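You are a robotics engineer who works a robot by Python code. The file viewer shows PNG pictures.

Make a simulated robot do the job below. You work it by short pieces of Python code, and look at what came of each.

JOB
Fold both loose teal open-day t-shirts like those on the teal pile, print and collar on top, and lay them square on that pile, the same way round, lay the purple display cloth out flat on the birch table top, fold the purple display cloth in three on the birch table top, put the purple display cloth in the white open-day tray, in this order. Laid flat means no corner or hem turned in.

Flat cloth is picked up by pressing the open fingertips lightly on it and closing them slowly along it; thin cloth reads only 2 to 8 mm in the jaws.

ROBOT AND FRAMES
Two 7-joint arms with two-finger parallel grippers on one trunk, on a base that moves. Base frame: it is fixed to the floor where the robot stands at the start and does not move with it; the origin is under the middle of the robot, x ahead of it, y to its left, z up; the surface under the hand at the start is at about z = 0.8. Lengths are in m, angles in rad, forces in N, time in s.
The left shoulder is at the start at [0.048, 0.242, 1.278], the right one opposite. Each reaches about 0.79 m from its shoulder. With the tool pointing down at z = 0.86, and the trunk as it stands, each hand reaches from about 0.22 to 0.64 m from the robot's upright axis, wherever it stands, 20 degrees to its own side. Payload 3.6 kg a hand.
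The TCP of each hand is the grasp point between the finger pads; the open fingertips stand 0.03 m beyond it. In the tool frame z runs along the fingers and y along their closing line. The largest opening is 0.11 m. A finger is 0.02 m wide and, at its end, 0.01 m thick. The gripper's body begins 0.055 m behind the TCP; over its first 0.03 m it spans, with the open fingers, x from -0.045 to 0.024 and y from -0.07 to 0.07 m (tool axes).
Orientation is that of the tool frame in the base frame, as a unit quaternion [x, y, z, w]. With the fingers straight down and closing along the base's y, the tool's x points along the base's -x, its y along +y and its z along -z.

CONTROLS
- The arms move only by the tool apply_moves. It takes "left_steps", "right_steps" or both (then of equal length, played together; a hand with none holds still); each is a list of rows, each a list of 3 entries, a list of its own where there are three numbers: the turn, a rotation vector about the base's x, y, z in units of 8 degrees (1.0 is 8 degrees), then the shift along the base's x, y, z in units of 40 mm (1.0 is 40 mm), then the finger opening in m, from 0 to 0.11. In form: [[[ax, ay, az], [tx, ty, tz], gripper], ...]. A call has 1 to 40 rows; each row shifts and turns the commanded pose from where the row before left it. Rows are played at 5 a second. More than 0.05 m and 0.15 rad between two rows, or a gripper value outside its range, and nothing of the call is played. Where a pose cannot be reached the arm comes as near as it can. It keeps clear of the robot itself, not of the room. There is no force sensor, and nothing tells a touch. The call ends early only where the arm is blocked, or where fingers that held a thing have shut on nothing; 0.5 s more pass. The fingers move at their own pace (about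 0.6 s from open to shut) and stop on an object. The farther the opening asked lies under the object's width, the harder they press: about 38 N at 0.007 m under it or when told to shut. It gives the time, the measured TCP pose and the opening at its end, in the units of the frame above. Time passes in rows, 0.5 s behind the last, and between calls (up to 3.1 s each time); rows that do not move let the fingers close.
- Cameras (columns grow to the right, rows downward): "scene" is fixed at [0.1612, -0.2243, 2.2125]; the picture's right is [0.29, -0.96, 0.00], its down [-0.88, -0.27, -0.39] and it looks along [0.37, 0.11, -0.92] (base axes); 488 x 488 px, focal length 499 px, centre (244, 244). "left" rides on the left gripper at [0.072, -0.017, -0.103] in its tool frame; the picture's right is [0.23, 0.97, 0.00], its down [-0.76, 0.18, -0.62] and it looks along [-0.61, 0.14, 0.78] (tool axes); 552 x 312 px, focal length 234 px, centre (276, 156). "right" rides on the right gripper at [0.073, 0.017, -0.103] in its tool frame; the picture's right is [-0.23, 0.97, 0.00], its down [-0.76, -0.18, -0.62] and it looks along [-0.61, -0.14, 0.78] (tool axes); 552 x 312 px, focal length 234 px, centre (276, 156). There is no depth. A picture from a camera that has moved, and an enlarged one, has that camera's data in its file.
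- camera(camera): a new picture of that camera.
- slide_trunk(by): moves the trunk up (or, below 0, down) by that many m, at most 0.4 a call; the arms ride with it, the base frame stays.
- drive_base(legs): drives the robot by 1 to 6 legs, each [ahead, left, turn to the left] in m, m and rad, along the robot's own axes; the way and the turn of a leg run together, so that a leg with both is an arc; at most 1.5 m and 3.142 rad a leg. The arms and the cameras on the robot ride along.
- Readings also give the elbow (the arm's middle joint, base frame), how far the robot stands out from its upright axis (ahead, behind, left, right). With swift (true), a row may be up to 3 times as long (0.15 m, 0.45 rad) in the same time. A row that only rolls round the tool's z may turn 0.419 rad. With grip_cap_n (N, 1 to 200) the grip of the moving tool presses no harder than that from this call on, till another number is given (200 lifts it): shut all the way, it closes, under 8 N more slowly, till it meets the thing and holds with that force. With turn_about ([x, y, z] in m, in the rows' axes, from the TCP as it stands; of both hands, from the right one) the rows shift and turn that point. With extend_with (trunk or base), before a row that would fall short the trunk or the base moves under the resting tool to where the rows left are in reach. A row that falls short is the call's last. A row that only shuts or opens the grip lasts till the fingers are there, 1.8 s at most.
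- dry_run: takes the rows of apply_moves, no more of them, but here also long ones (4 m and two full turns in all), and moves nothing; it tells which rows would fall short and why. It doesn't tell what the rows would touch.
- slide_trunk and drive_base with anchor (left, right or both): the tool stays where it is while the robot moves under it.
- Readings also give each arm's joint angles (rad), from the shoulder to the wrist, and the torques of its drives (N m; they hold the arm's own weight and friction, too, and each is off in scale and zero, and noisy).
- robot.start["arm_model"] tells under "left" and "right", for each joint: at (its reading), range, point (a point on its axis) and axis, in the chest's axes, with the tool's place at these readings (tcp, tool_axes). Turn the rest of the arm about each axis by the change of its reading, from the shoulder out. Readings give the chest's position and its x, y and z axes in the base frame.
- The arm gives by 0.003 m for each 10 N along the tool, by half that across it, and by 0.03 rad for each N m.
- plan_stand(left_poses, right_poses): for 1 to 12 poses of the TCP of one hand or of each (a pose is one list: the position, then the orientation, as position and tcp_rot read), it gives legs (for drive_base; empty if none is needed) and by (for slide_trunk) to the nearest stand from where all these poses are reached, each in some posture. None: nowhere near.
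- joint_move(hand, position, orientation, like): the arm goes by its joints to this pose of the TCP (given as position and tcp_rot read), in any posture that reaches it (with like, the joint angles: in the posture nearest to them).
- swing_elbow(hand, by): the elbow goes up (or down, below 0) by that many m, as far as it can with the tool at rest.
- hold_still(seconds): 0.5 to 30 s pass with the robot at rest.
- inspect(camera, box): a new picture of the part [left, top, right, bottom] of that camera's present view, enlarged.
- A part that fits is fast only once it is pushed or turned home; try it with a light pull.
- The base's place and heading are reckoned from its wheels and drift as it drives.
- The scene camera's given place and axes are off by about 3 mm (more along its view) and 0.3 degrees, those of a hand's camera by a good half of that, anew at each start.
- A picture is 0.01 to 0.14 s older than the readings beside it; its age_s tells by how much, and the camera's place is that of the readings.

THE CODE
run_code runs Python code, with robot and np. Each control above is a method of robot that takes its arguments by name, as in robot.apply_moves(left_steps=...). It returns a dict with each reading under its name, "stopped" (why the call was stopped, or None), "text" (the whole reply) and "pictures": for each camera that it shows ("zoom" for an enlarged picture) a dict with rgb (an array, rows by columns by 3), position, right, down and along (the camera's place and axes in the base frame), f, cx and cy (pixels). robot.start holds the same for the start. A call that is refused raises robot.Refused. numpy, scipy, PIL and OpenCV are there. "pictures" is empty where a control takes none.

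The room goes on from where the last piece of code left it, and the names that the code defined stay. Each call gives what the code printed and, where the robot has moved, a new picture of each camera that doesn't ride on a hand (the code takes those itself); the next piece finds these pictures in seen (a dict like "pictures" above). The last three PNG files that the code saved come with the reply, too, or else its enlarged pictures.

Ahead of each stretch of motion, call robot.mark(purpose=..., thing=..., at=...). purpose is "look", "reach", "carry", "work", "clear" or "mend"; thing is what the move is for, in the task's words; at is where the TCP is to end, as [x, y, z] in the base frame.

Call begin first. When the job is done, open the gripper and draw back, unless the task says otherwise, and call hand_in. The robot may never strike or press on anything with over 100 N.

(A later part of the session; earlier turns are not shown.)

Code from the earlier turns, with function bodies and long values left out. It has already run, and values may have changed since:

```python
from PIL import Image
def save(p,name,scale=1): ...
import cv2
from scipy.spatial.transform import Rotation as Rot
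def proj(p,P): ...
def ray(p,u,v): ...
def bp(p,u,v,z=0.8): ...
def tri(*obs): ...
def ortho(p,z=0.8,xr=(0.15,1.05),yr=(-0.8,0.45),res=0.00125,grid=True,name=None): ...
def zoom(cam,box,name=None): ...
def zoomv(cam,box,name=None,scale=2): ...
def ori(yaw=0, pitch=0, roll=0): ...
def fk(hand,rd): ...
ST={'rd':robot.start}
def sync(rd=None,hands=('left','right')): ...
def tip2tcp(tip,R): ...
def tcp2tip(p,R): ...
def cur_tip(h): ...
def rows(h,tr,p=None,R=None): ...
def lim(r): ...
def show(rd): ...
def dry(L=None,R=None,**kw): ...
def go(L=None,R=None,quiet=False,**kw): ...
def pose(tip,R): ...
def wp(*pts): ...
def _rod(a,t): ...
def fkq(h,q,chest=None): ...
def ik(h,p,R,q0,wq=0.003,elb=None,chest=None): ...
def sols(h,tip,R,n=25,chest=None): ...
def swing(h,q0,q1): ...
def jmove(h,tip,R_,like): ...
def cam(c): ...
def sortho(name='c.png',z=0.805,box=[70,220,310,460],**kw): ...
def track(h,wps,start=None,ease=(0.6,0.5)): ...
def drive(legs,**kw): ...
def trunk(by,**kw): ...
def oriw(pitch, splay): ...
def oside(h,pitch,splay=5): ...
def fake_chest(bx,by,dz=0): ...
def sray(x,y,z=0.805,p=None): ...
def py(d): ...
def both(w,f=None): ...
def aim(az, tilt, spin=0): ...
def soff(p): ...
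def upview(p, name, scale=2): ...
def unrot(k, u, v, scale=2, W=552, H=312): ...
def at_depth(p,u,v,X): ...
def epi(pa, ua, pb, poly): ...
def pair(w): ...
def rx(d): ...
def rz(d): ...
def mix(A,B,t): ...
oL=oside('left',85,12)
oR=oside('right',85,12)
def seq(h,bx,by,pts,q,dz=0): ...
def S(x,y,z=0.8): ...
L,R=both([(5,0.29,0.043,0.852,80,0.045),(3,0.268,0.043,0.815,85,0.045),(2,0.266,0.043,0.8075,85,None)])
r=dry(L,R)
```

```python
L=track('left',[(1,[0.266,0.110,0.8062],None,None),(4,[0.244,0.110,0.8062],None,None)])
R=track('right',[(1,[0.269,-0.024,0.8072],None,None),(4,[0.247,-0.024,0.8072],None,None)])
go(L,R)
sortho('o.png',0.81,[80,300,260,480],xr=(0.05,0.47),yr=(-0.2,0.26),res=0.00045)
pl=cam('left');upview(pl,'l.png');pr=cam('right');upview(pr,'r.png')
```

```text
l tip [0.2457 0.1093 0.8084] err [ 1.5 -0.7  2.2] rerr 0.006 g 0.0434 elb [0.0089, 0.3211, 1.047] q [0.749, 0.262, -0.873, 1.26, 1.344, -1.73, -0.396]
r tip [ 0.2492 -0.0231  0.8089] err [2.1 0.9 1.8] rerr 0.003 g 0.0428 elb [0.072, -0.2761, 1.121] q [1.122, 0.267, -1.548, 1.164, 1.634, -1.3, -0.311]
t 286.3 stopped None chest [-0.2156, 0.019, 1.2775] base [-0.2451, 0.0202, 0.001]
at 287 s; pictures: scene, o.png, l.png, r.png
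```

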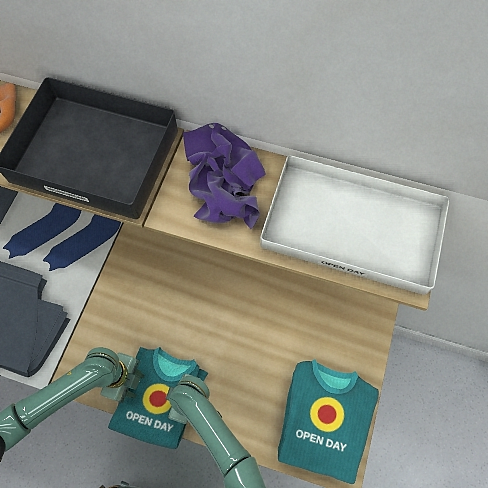

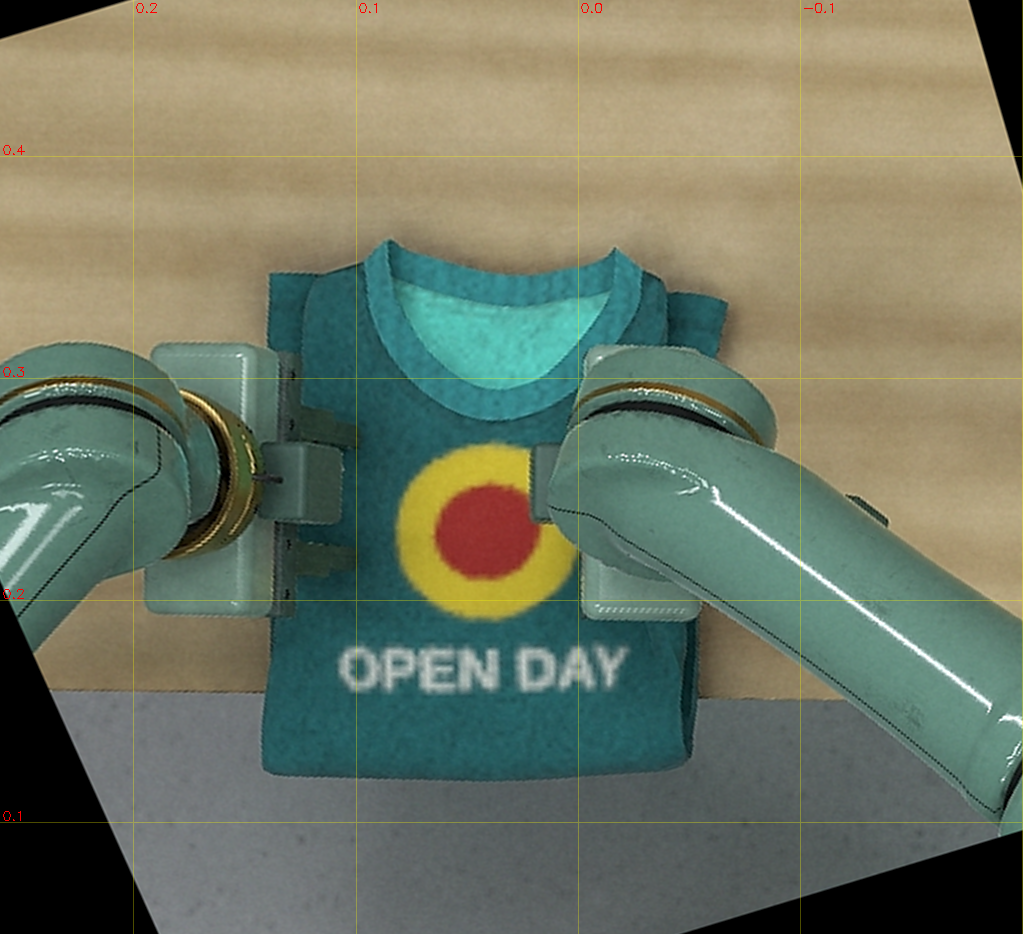

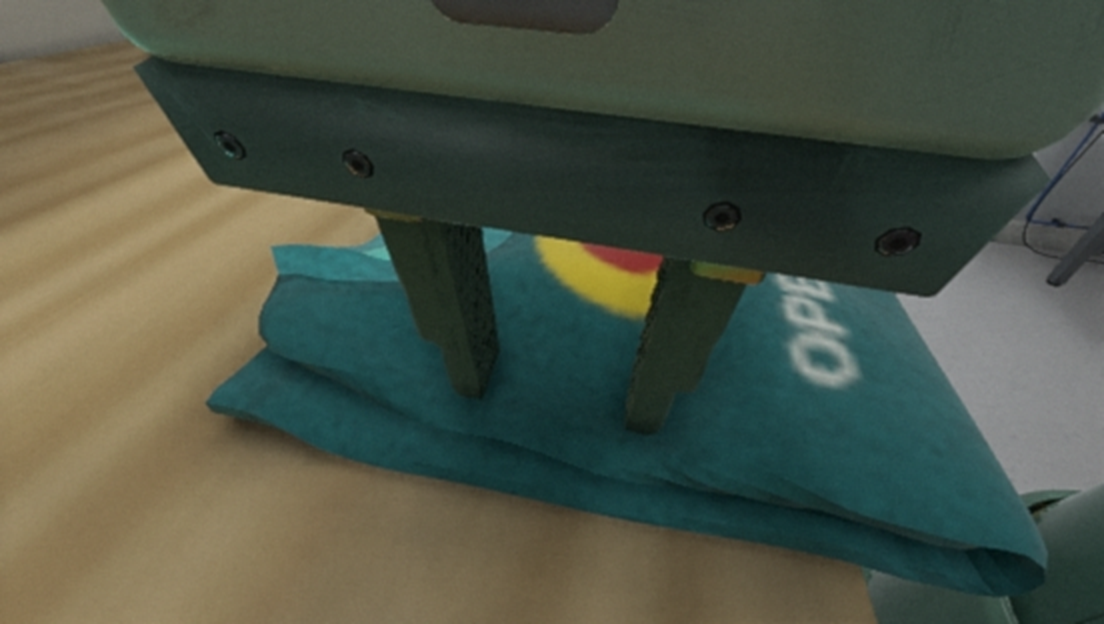

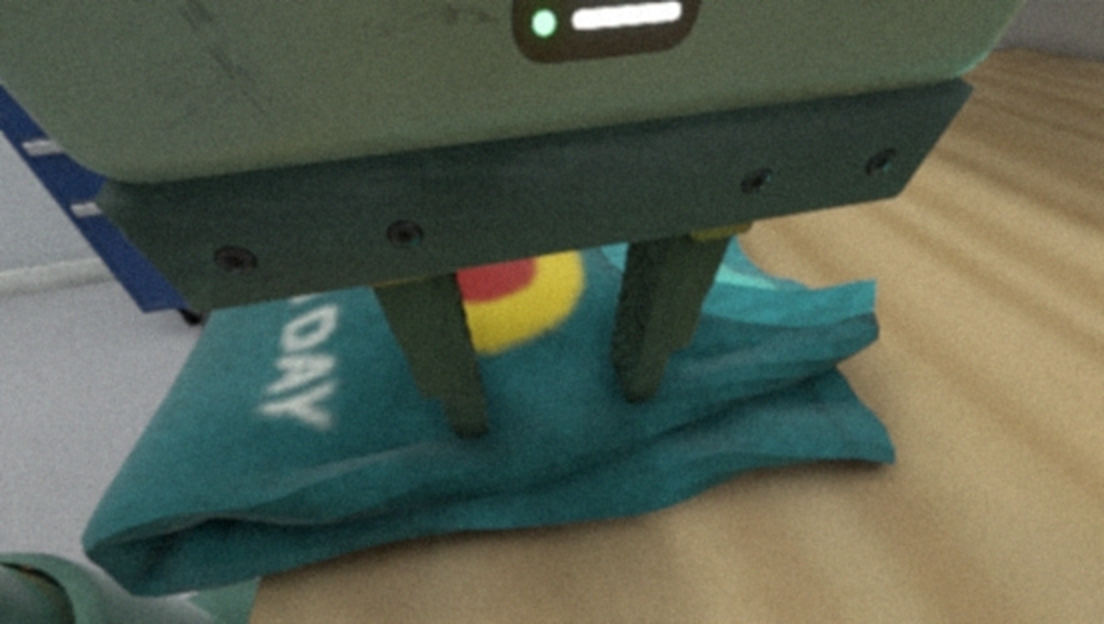

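```python
robot.mark(purpose='reach',thing='second folded teal t-shirt',at=[0.12,0.118,0.81])
L,R=both([(3,0.228,0.044,0.845,74,0.048),(6,0.14,0.045,0.875,38,0.055),(4,0.095,0.045,0.845,12,0.06),(3,0.100,0.045,0.806,0,0.062)])
r=dry(L,R)
if 'every row' in r['text']:
    go(L,R)
    pl=cam('left');upview(pl,'l.png');pr=cam('right');upview(pr,'r.png')
    sortho('o.png',0.81,[80,300,260,480],xr=(0.05,0.47),yr=(-0.2,0.26),res=0.00045)
```

```text
left_steps 16 [0.02  0.113]
right_steps 16 [0.02  0.113]
every row is in reach
l tip [0.1004 0.1113 0.8058] err [ 0.4 -0.7 -0.3] rerr 0.004 g 0.0603 elb [-0.201, 0.3799, 0.9868] q [0.03, 0.476, -1.237, 1.539, -1.328, -1.218, 0.869]
r tip [ 0.1038 -0.0216  0.8058] err [ 0.8  0.4 -0.2] rerr 0.004 g 0.0617 elb [-0.0679, -0.294, 0.9999] q [0.548, 0.316, -1.995, 1.466, -0.529, -1.873, 1.148]
t 290.4 stopped None chest [-0.2155, 0.0191, 1.2785] base [-0.2451, 0.0202, 0.001]
at 290 s; pictures: scene, l.png, r.png, o.png
```

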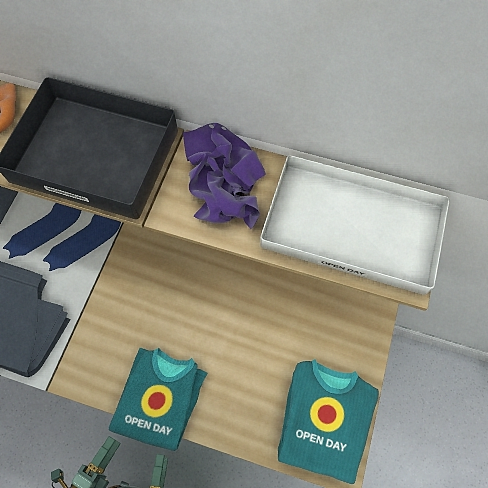

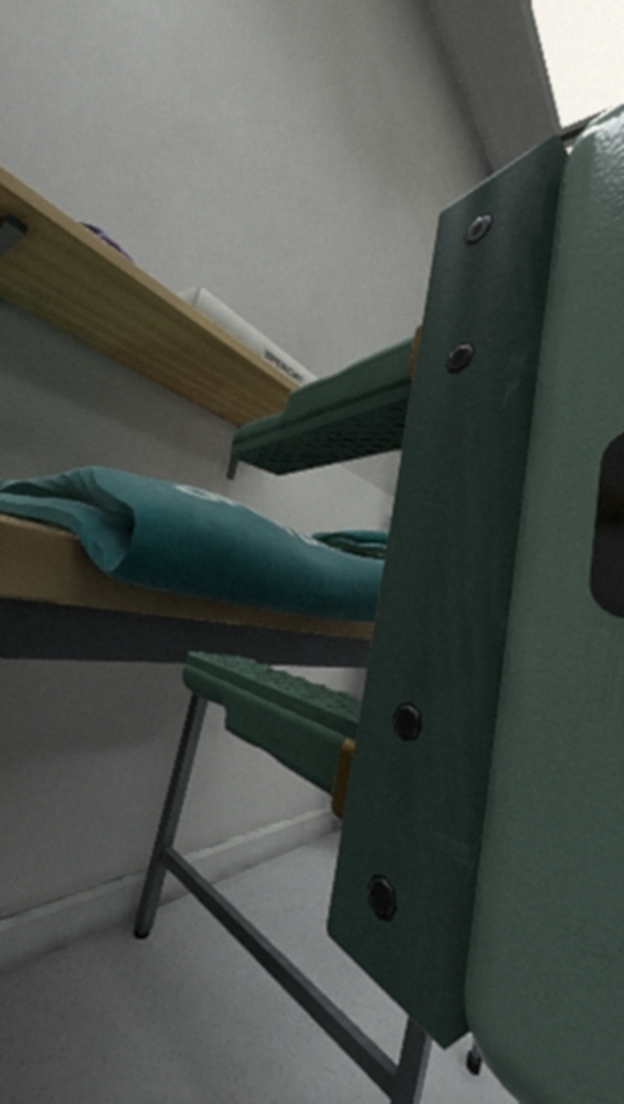

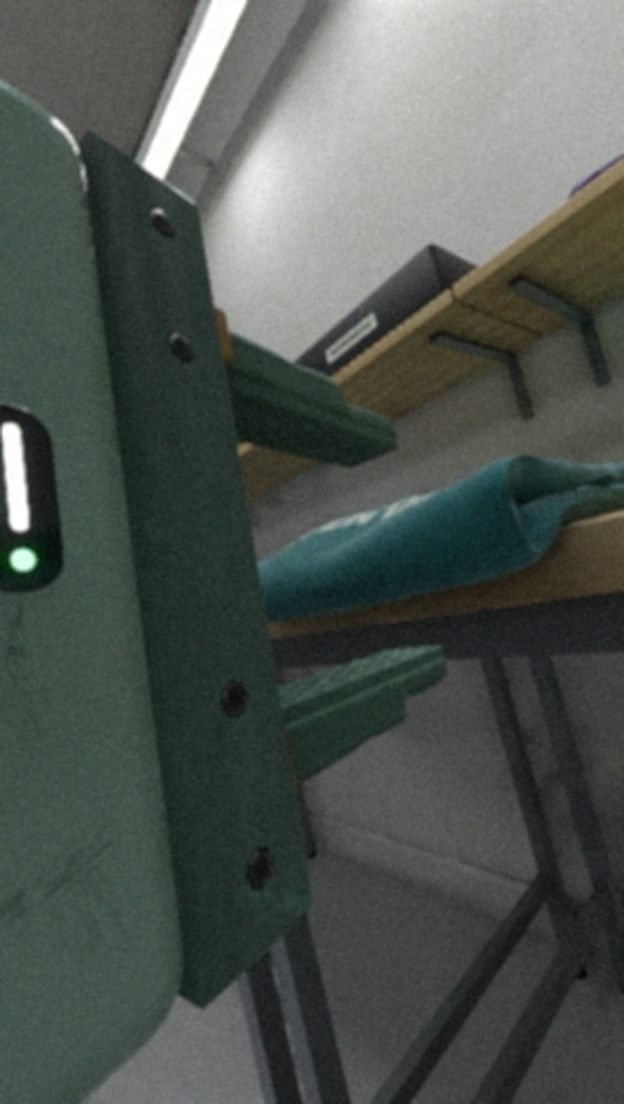

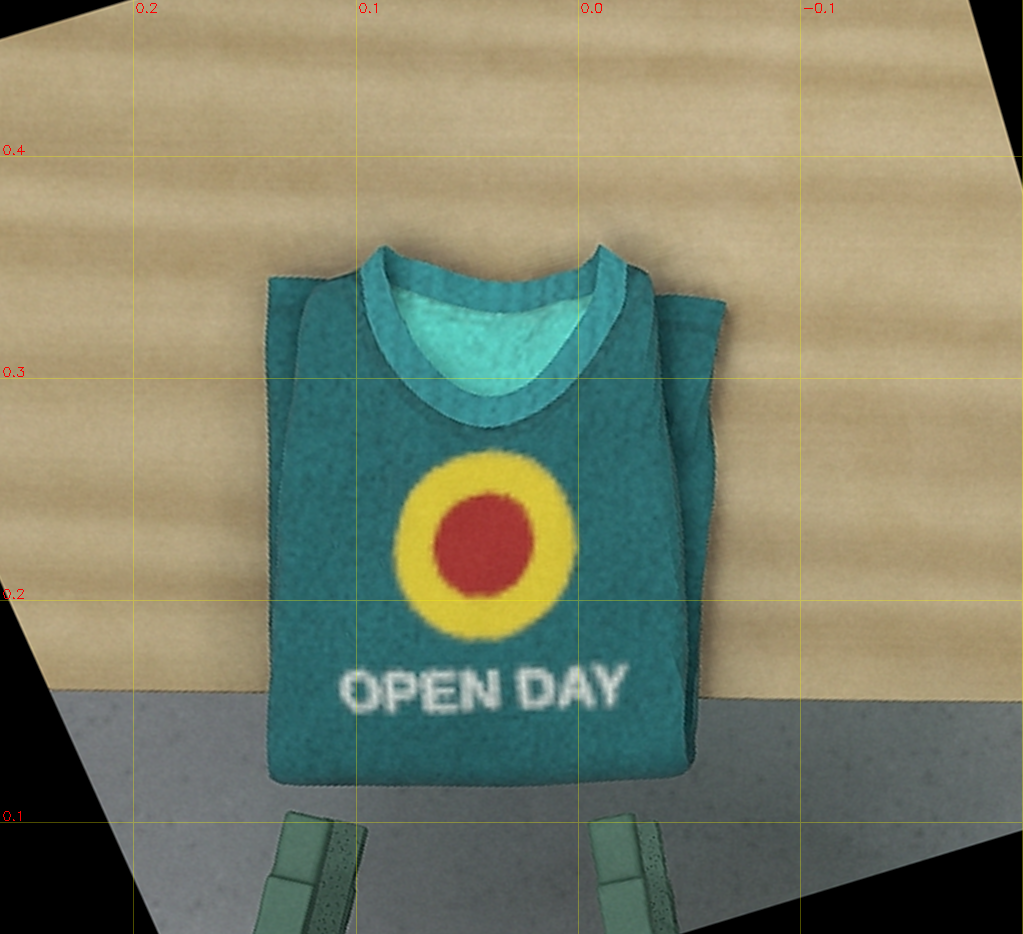

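```python
L,R=both([(4,0.149,0.0435,0.809,0,0.064),(4,0.150,0.0435,0.8075,0,0.0),(1,0.150,0.0435,0.8075,0,0.0)])
r=dry(L,R)
if 'every row' in r['text']:
    rd=go(L,R)
    sortho('o0.png',0.81,[80,300,260,480],xr=(0.05,0.47),yr=(-0.2,0.26),res=0.00045)
    if min(rd['left_grip_width'],rd['right_grip_width'])>0.004:
        robot.mark(purpose='carry',thing='second folded teal t-shirt to the teal pile',at=[0.24,-0.33,0.9])
        L,R=both([(5,0.155,0.0435,0.90,10,None),(5,0.21,0.035,1.0,28,None),(5,0.30,0.0,1.08,40,None),(5,0.40,-0.05,1.125,42,None)])
        r=dry(L,R)
        if 'every row' in r['text']:
            go(L,R)
            pl=cam('left');upview(pl,'l.png');pr=cam('right');upview(pr,'r.png')
```

```text
left_steps 9 [0.016 0.   ]
right_steps 9 [0.016 0.   ]
every row is in reach
l tip [0.1503 0.1099 0.8075] err [ 0.3 -0.6 -0. ] rerr 0.003 g 0.0076 elb [-0.1731, 0.3719, 0.985] q [0.124, 0.45, -1.21, 1.491, -1.288, -1.126, 0.836]
r tip [ 0.1544 -0.0233  0.8076] err [1.4 0.2 0.1] rerr 0.004 g 0.0087 elb [-0.0399, -0.2899, 1.0128] q [0.649, 0.304, -2.002, 1.417, -0.487, -1.778, 1.154]
t 298.1 stopped None chest [-0.2154, 0.0191, 1.278] base [-0.2451, 0.0202, 0.001]
left_steps 20 [0.028 0.063]
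right_steps 20 [0.028 0.063]
every row is in reach
l tip [0.4005 0.0162 1.1248] err [ 0.4 -0.9 -0.3] rerr 0.005 g 0.0074 elb [0.0779, 0.2338, 1.1291] q [1.08, -0.033, -0.654, 1.428, 0.873, -1.841, -0.354]
r tip [ 0.4048 -0.117   1.1254] err [1.7 0.  0.3] rerr 0.005 g 0.0085 elb [0.072, -0.381, 1.238] q [1.475, 0.621, -1.304, 1.62, 1.312, -1.344, -0.25]
t 302.7 stopped None chest [-0.2153, 0.0191, 1.2785] base [-0.2451, 0.0202, 0.001]
at 303 s; pictures: scene, o0.png, l.png, r.png
```

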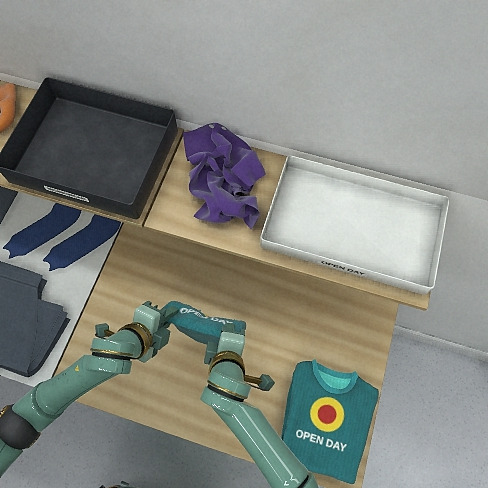

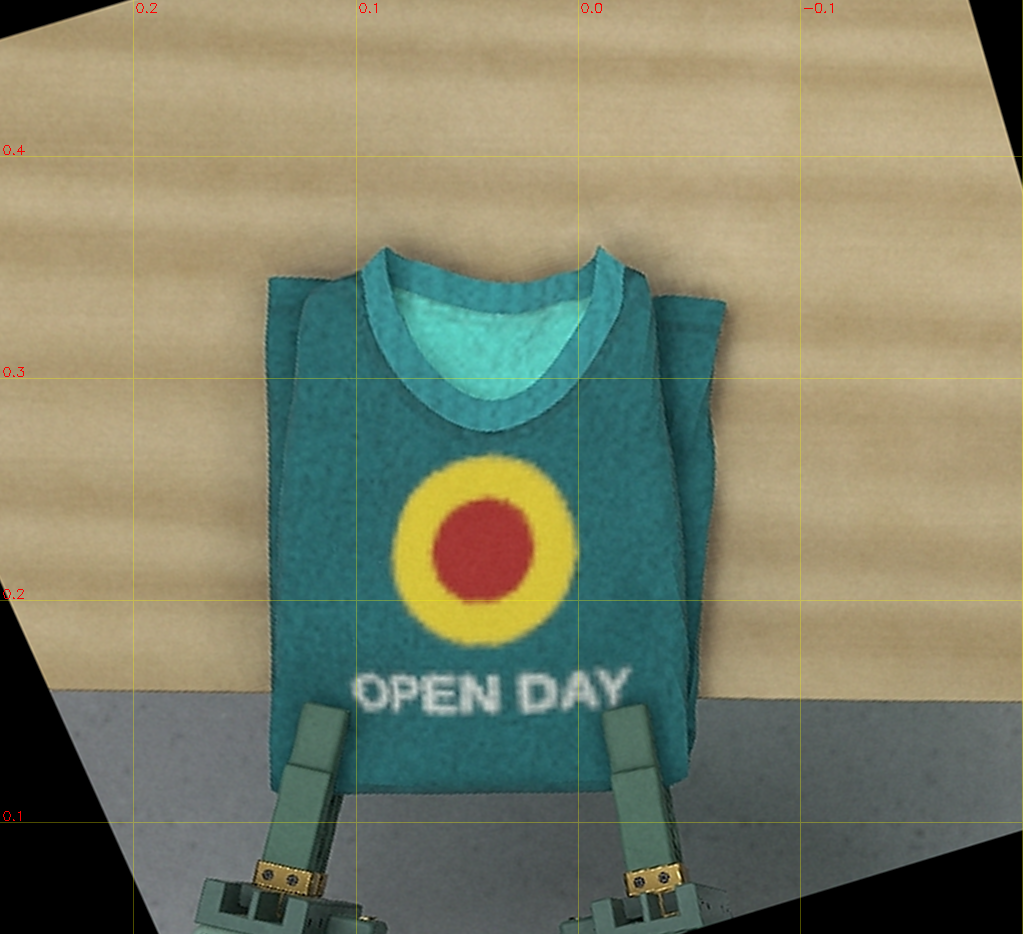

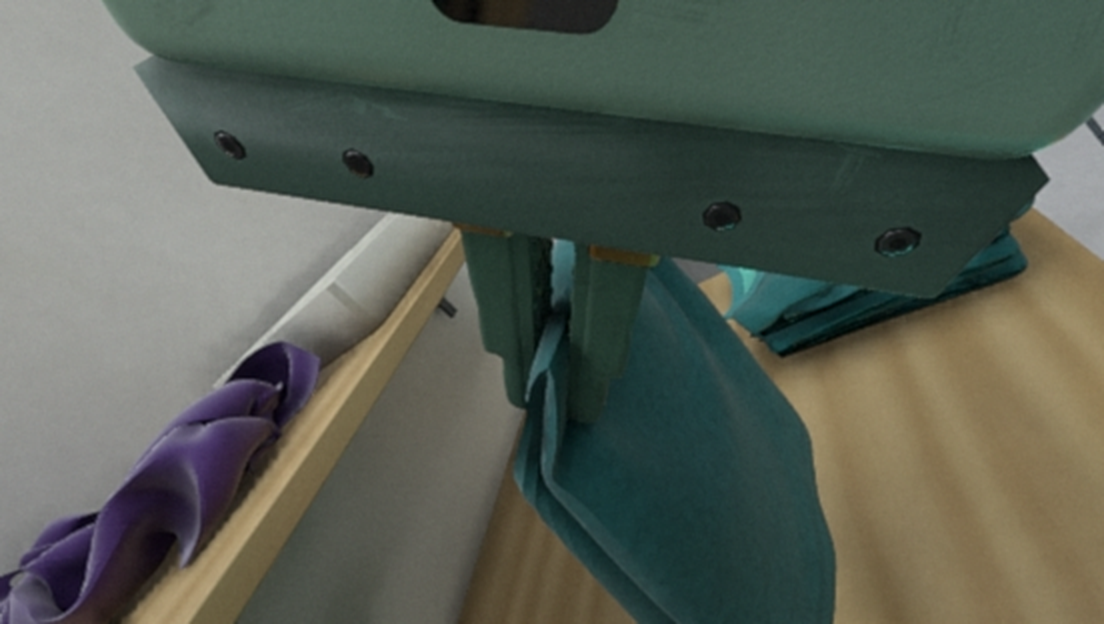

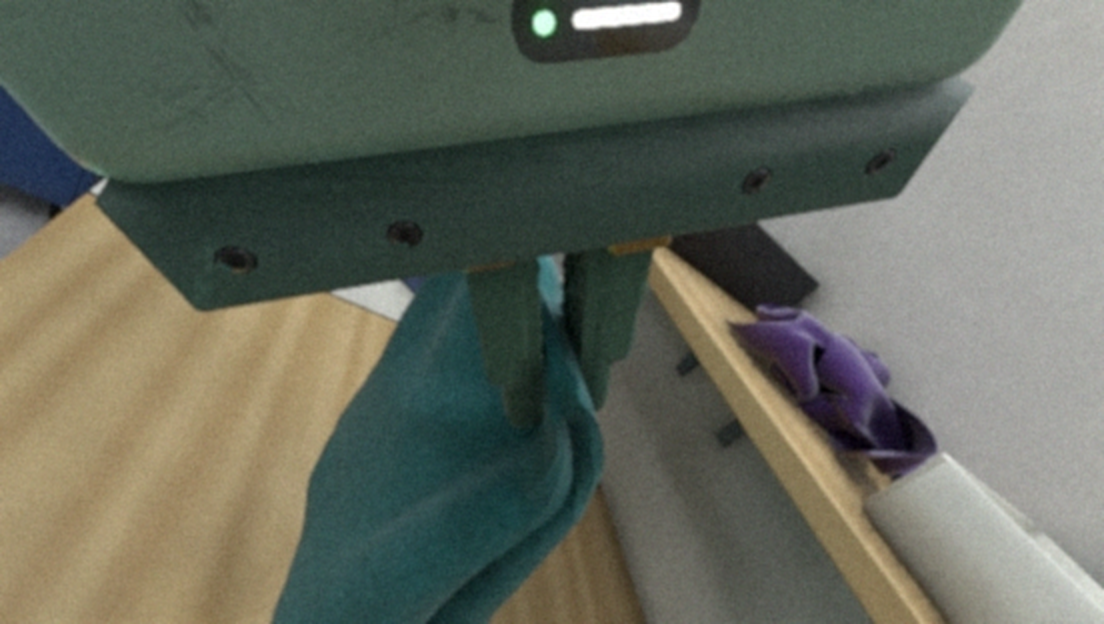

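```python
PV={'l0':pl,'r0':pr}
PV['lz']=zoomv('left',[0,140,180,312],'lz.png',2)
PV['rz']=zoomv('right',[350,125,490,265],'rz.png',2)
sortho('o.png',0.865,[255,345,395,485],xr=(0.12,0.52),yr=(-0.58,-0.22),res=0.00045)
```

```text
at 305 s; pictures: lz.png, rz.png, o.png
```

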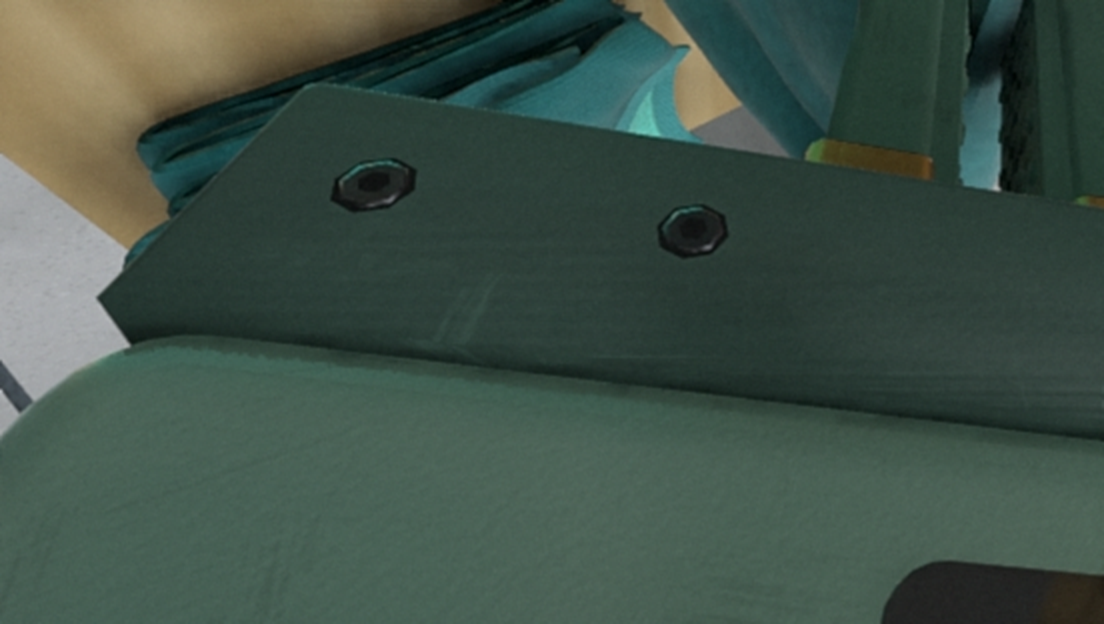

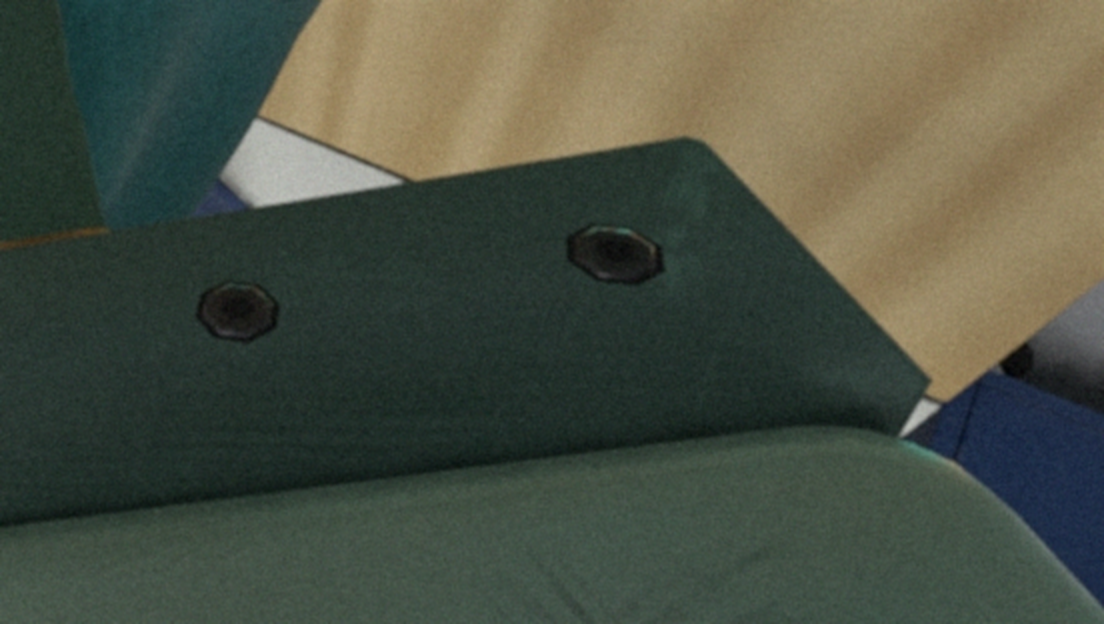

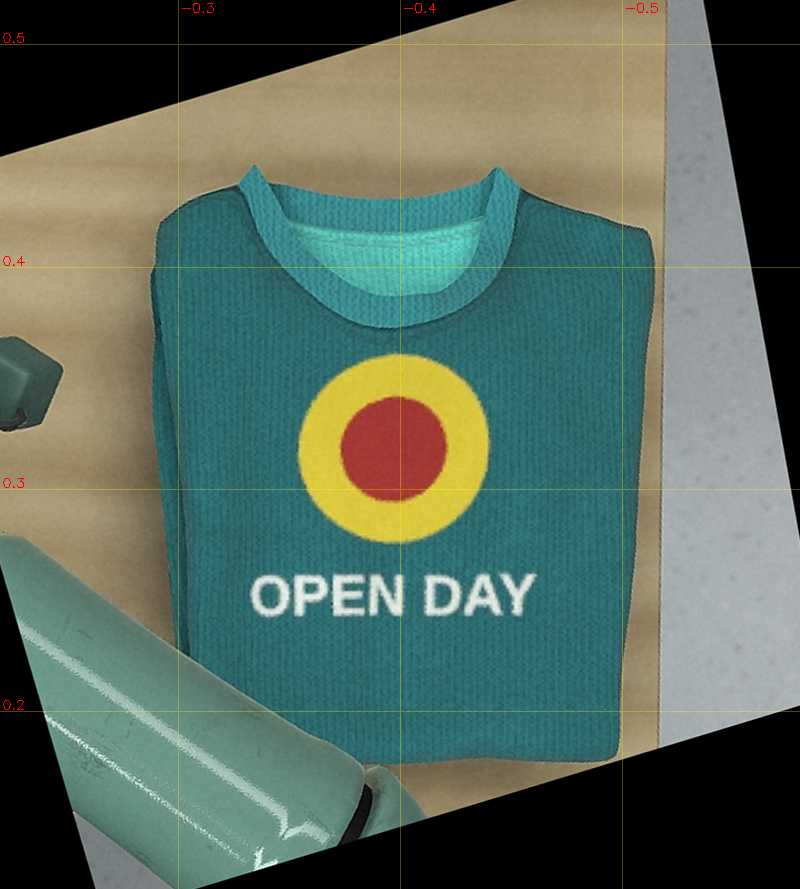

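```python
PV['lz']=zoomv('left',[380,0,552,150],'lz.png',2)
PV['rz']=zoomv('right',[70,60,200,170],'rz.png',2)
PV['s']=soff(zoomv('scene',[170,115,285,235],'sz.png',2))
robot.mark(purpose='carry',thing='second folded teal t-shirt to the teal pile',at=[0.24,-0.33,0.9])
drive([[-0.03,-0.32,0]])
```

```text
l tip [ 0.3722 -0.2984  1.1246] err [0. 0. 0.] rerr 0.000 g 0.0074 elb [0.05, -0.081, 1.1291] q [1.08, -0.031, -0.654, 1.428, 0.873, -1.84, -0.356]
r tip [ 0.3758 -0.4321  1.1249] err [0. 0. 0.] rerr 0.000 g 0.0085 elb [0.043, -0.6953, 1.2381] q [1.475, 0.621, -1.304, 1.621, 1.311, -1.346, -0.248]
t 307.6 stopped None chest [-0.2439, -0.2951, 1.2785] base [-0.2744, -0.2965, 0.004]
at 308 s; pictures: scene, lz.png, rz.png, sz.png
```

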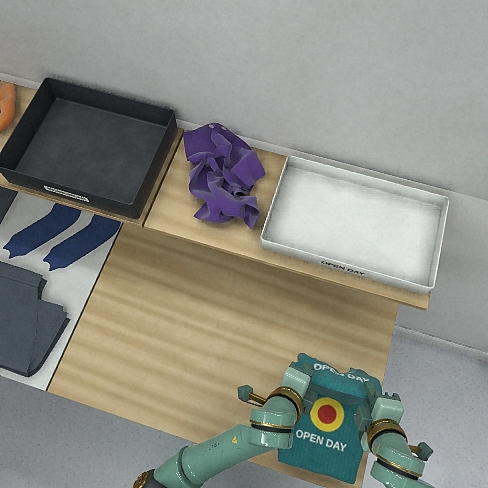

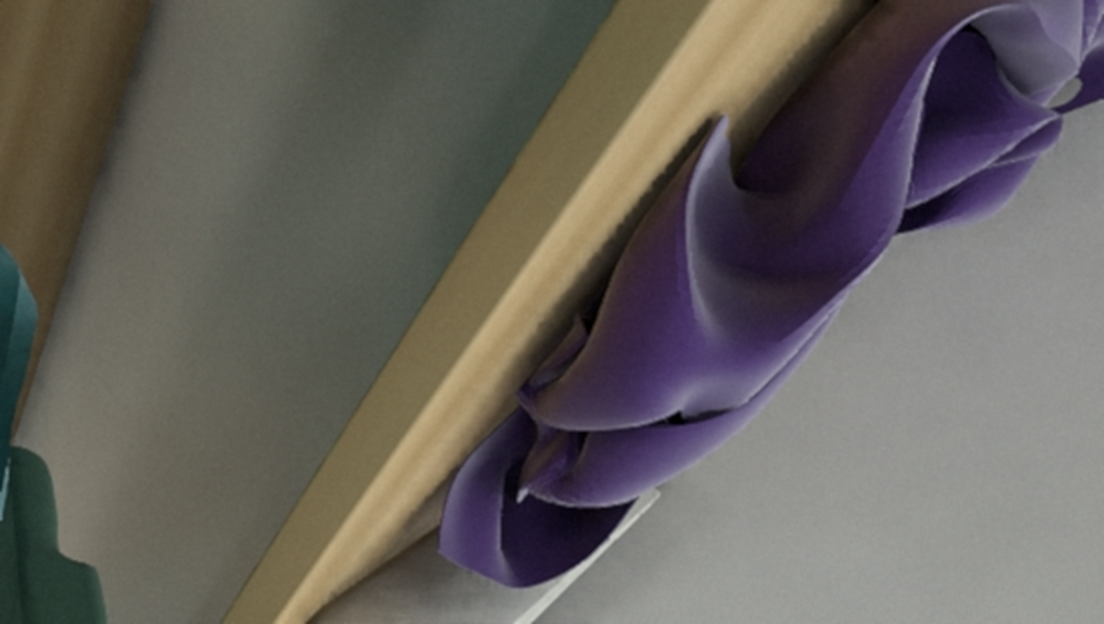

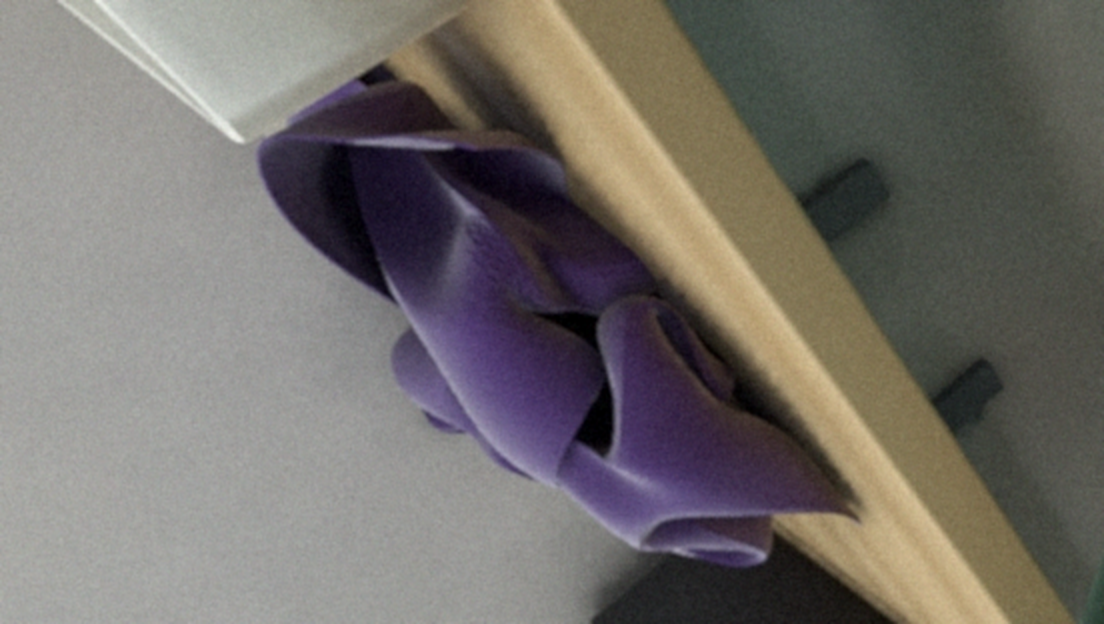

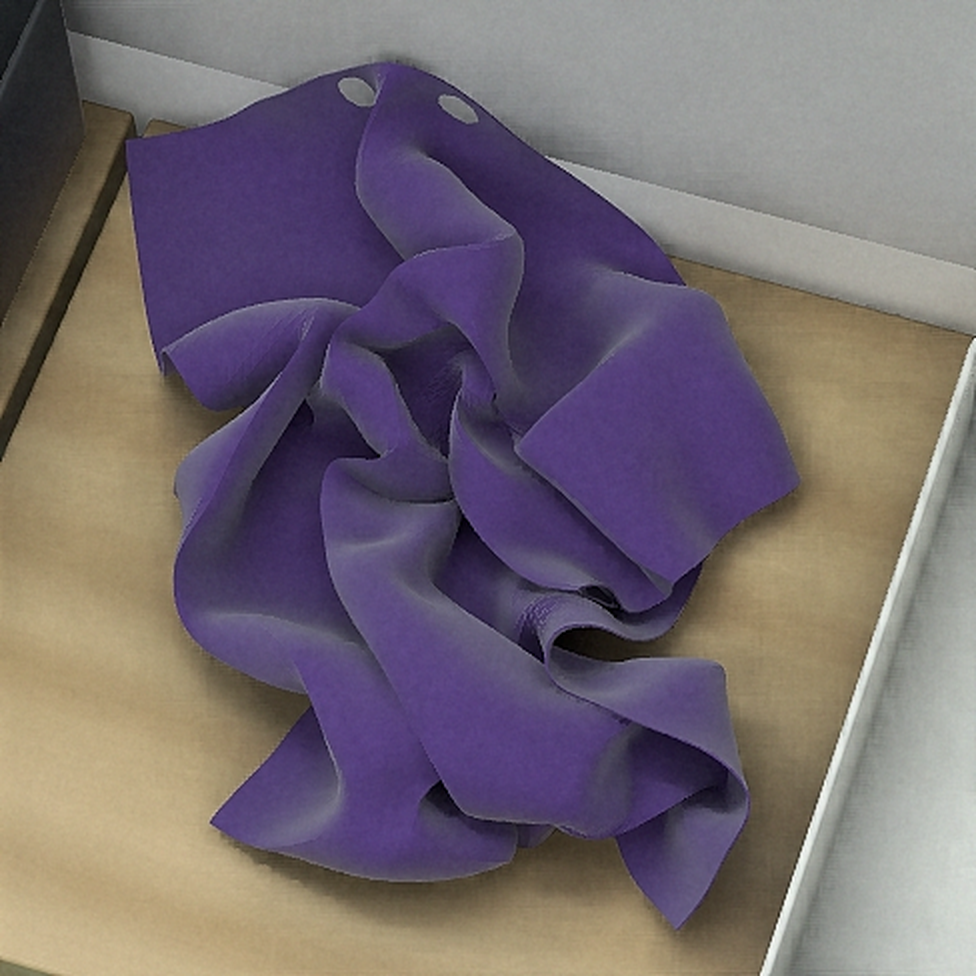

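```python
def overlay(p,pts,name,scale=2):
    im=np.asarray(p['rgb']).astype(np.uint8).copy();im=cv2.resize(im,None,fx=scale,fy=scale,interpolation=cv2.INTER_CUBIC)
    for P in pts:
        u,v=proj(p,P)*scale;cv2.drawMarker(im,(int(round(u)),int(round(v))),(255,0,0),cv2.MARKER_CROSS,12,1)
    Image.fromarray(im).save(name)
def handpts(h):
    rd=ST['rd'];p=np.array(rd[h+'_position']);R_=Rot.from_quat(rd[h+'_tcp_rot']);g=rd[h+'_grip_width']/2
    o=[p+R_.apply([sx*0.01,sy*(g+0.01),0.03]) for sx in(-1,1) for sy in(-1,1)]
    o.append(p+R_.apply([0.072,-0.017 if h=='left' else 0.017,-0.103]));return o
ps=soff(zoomv('scene',[230,335,440,488]))
overlay(ps,handpts('left')+handpts('right'),'s.png')
pl=cam('left');upview(pl,'l.png');pr=cam('right');upview(pr,'r.png')
```

```text
at 309 s; pictures: s.png, l.png, r.png
```

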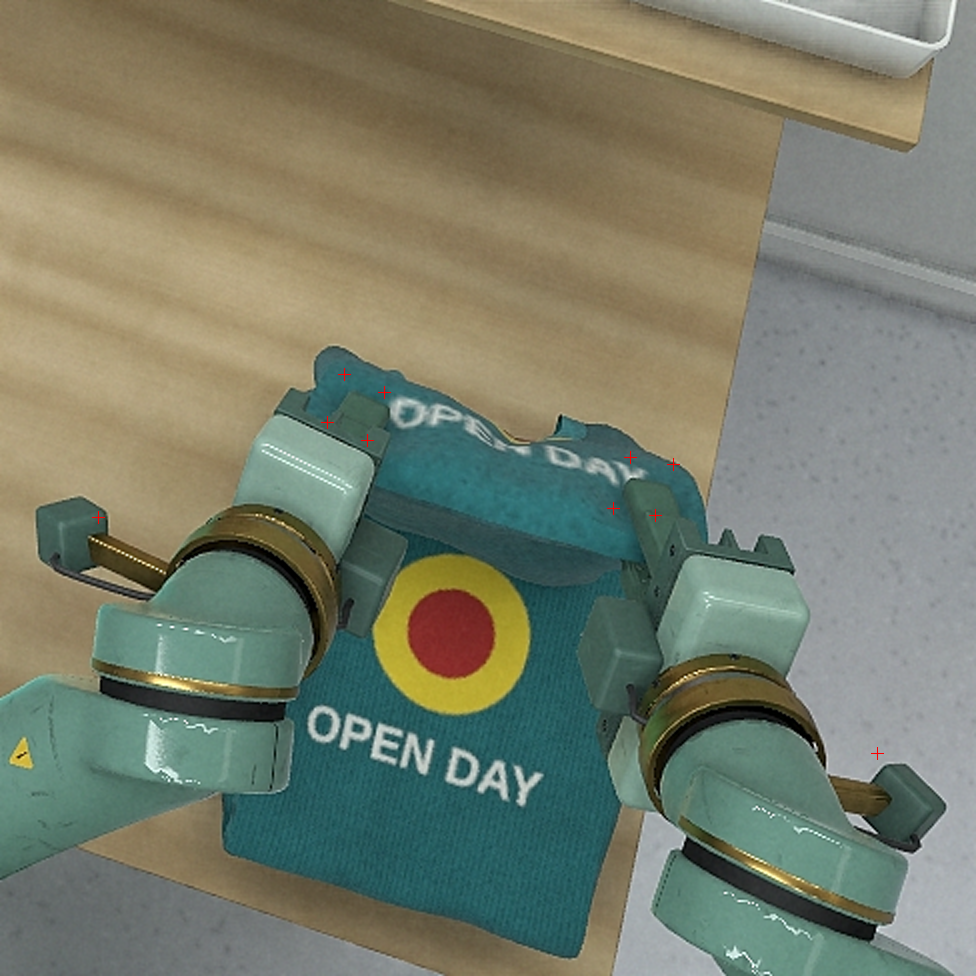

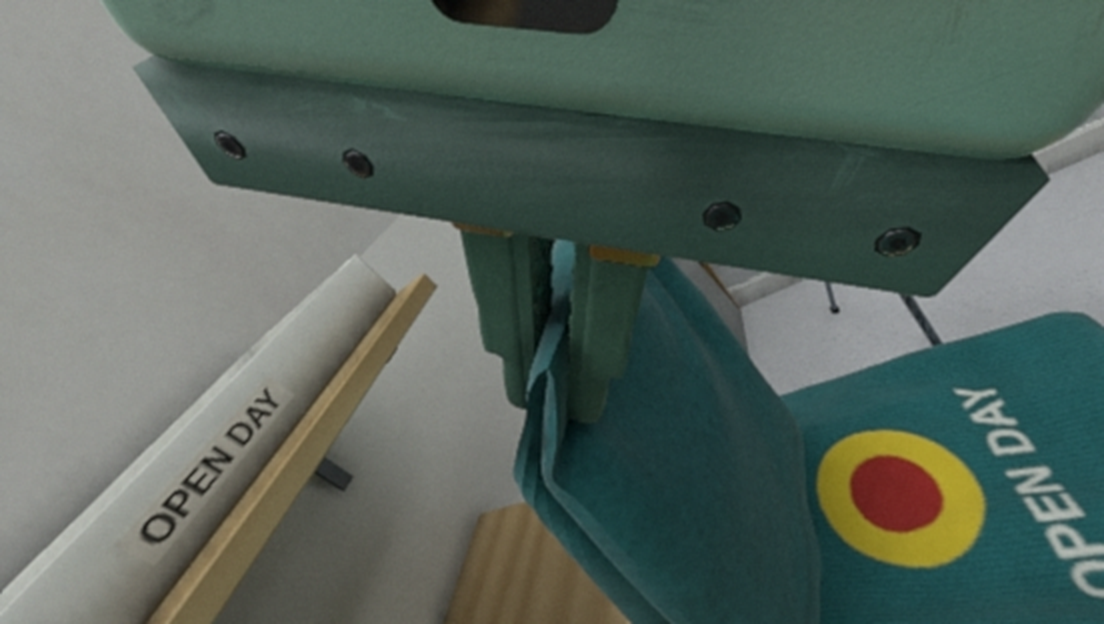

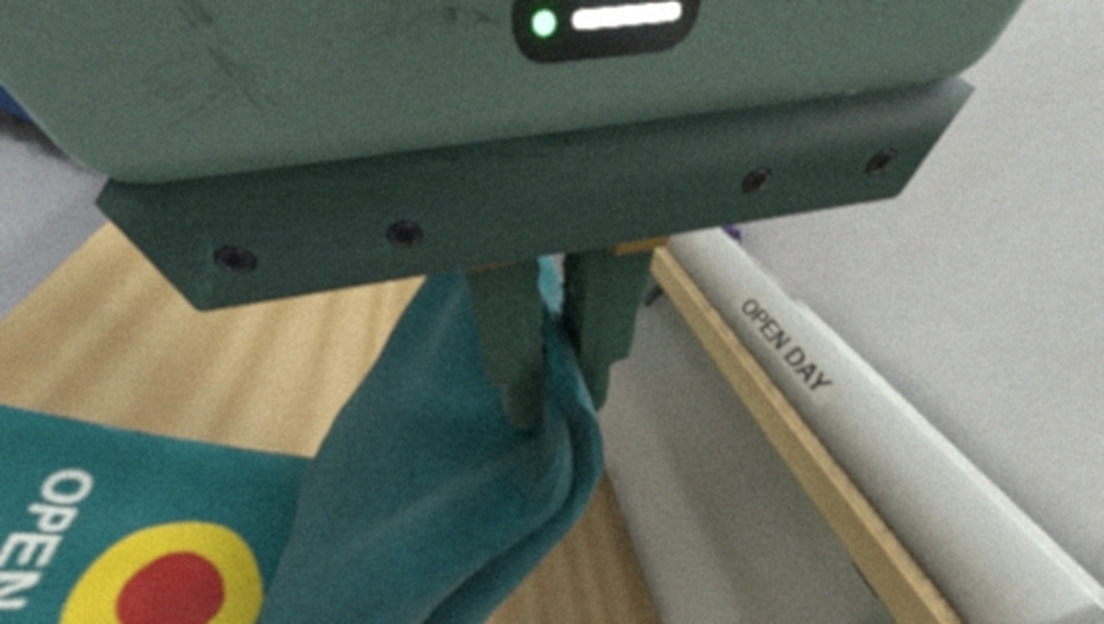

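```python
for (u,v,z) in [(560,416,0.915),(398,370,0.915),(545,585,0.93),(620,572,0.93),(450,545,0.93),(365,520,0.93),(330,346,1.08),(705,520,1.08)]:
    print((u,v),bp(ps,u/2,v/2,z).round(3))
for (u,v,z) in [(822,545,0.93),(805,425,0.93),(815,620,0.93)]:
    print('L',(u,v),bp(pl,*unrot(2,u,v),z).round(3))
for (u,v,z) in [(310,470,0.93),(265,620,0.93),(350,395,0.93)]:
    print('R',(u,v),bp(pr,*unrot(2,u,v),z).round(3))
# height of shirt 1's print
print(tri((ps,451/2,634/2),(pl,*unrot(2,896,492)),(pr,*unrot(2,170,592))))
```

```text
(560, 416) [ 0.44  -0.422  0.915]
(398, 370) [ 0.439 -0.331  0.915]
(545, 585) [ 0.349 -0.43   0.93 ]
(620, 572) [ 0.367 -0.467  0.93 ]
(450, 545) [ 0.354 -0.378  0.93 ]
(365, 520) [ 0.353 -0.331  0.93 ]
(330, 346) [ 0.405 -0.282  1.08 ]
(705, 520) [ 0.378 -0.472  1.08 ]
L (822, 545) [ 0.357 -0.34   0.93 ]
L (805, 425) [ 0.35  -0.417  0.93 ]
L (815, 620) [ 0.368 -0.305  0.93 ]
R (310, 470) [ 0.368 -0.342  0.93 ]
R (265, 620) [ 0.361 -0.425  0.93 ]
R (350, 395) [ 0.385 -0.274  0.93 ]
(array([ 0.32174853, -0.3940806 ,  0.87794463]), [array([ 0. , -5.5]), array([-0.2,  0.9]), array([ 6.1, -0.5])])
at 309 s; pictures: none, as the robot has not moved
```

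```python
oLs,oRs=oL,oR
L,R=both([(5,0.44,-0.392,1.118,41,None),(4,0.469,-0.396,1.095,38,None),(3,0.468,-0.396,1.064,36,None),(4,0.42,-0.396,1.046,33,None),(5,0.338,-0.396,0.995,24,None)])
r=dry(L,R)
if 'every row' in r['text']:
    go(L,R)
    sortho('o.png',0.885,[240,335,410,488],xr=(0.12,0.56),yr=(-0.60,-0.20),res=0.00045)
    pl=cam('left');upview(pl,'l.png');pr=cam('right');upview(pr,'r.png')
```

```text
left_steps 21 [0.024 0.031]
right_steps 21 [0.024 0.031]
every row is in reach
l tip [ 0.3387 -0.329   0.9962] err [ 0.7 -0.   1.3] rerr 0.006 g 0.0074 elb [-0.0199, -0.0569, 1.0411] q [0.738, 0.061, -0.927, 1.527, 0.183, -1.265, -0.293]
r tip [ 0.3407 -0.4636  0.9949] err [-0.3 -0.7 -0.1] rerr 0.005 g 0.0085 elb [-0.0311, -0.7318, 1.1268] q [0.946, 0.761, -1.222, 1.808, 0.393, -0.965, -0.084]
t 314.5 stopped None chest [-0.2442, -0.2955, 1.2788] base [-0.2744, -0.2964, 0.004]
at 315 s; pictures: scene, o.png, l.png, r.png
```

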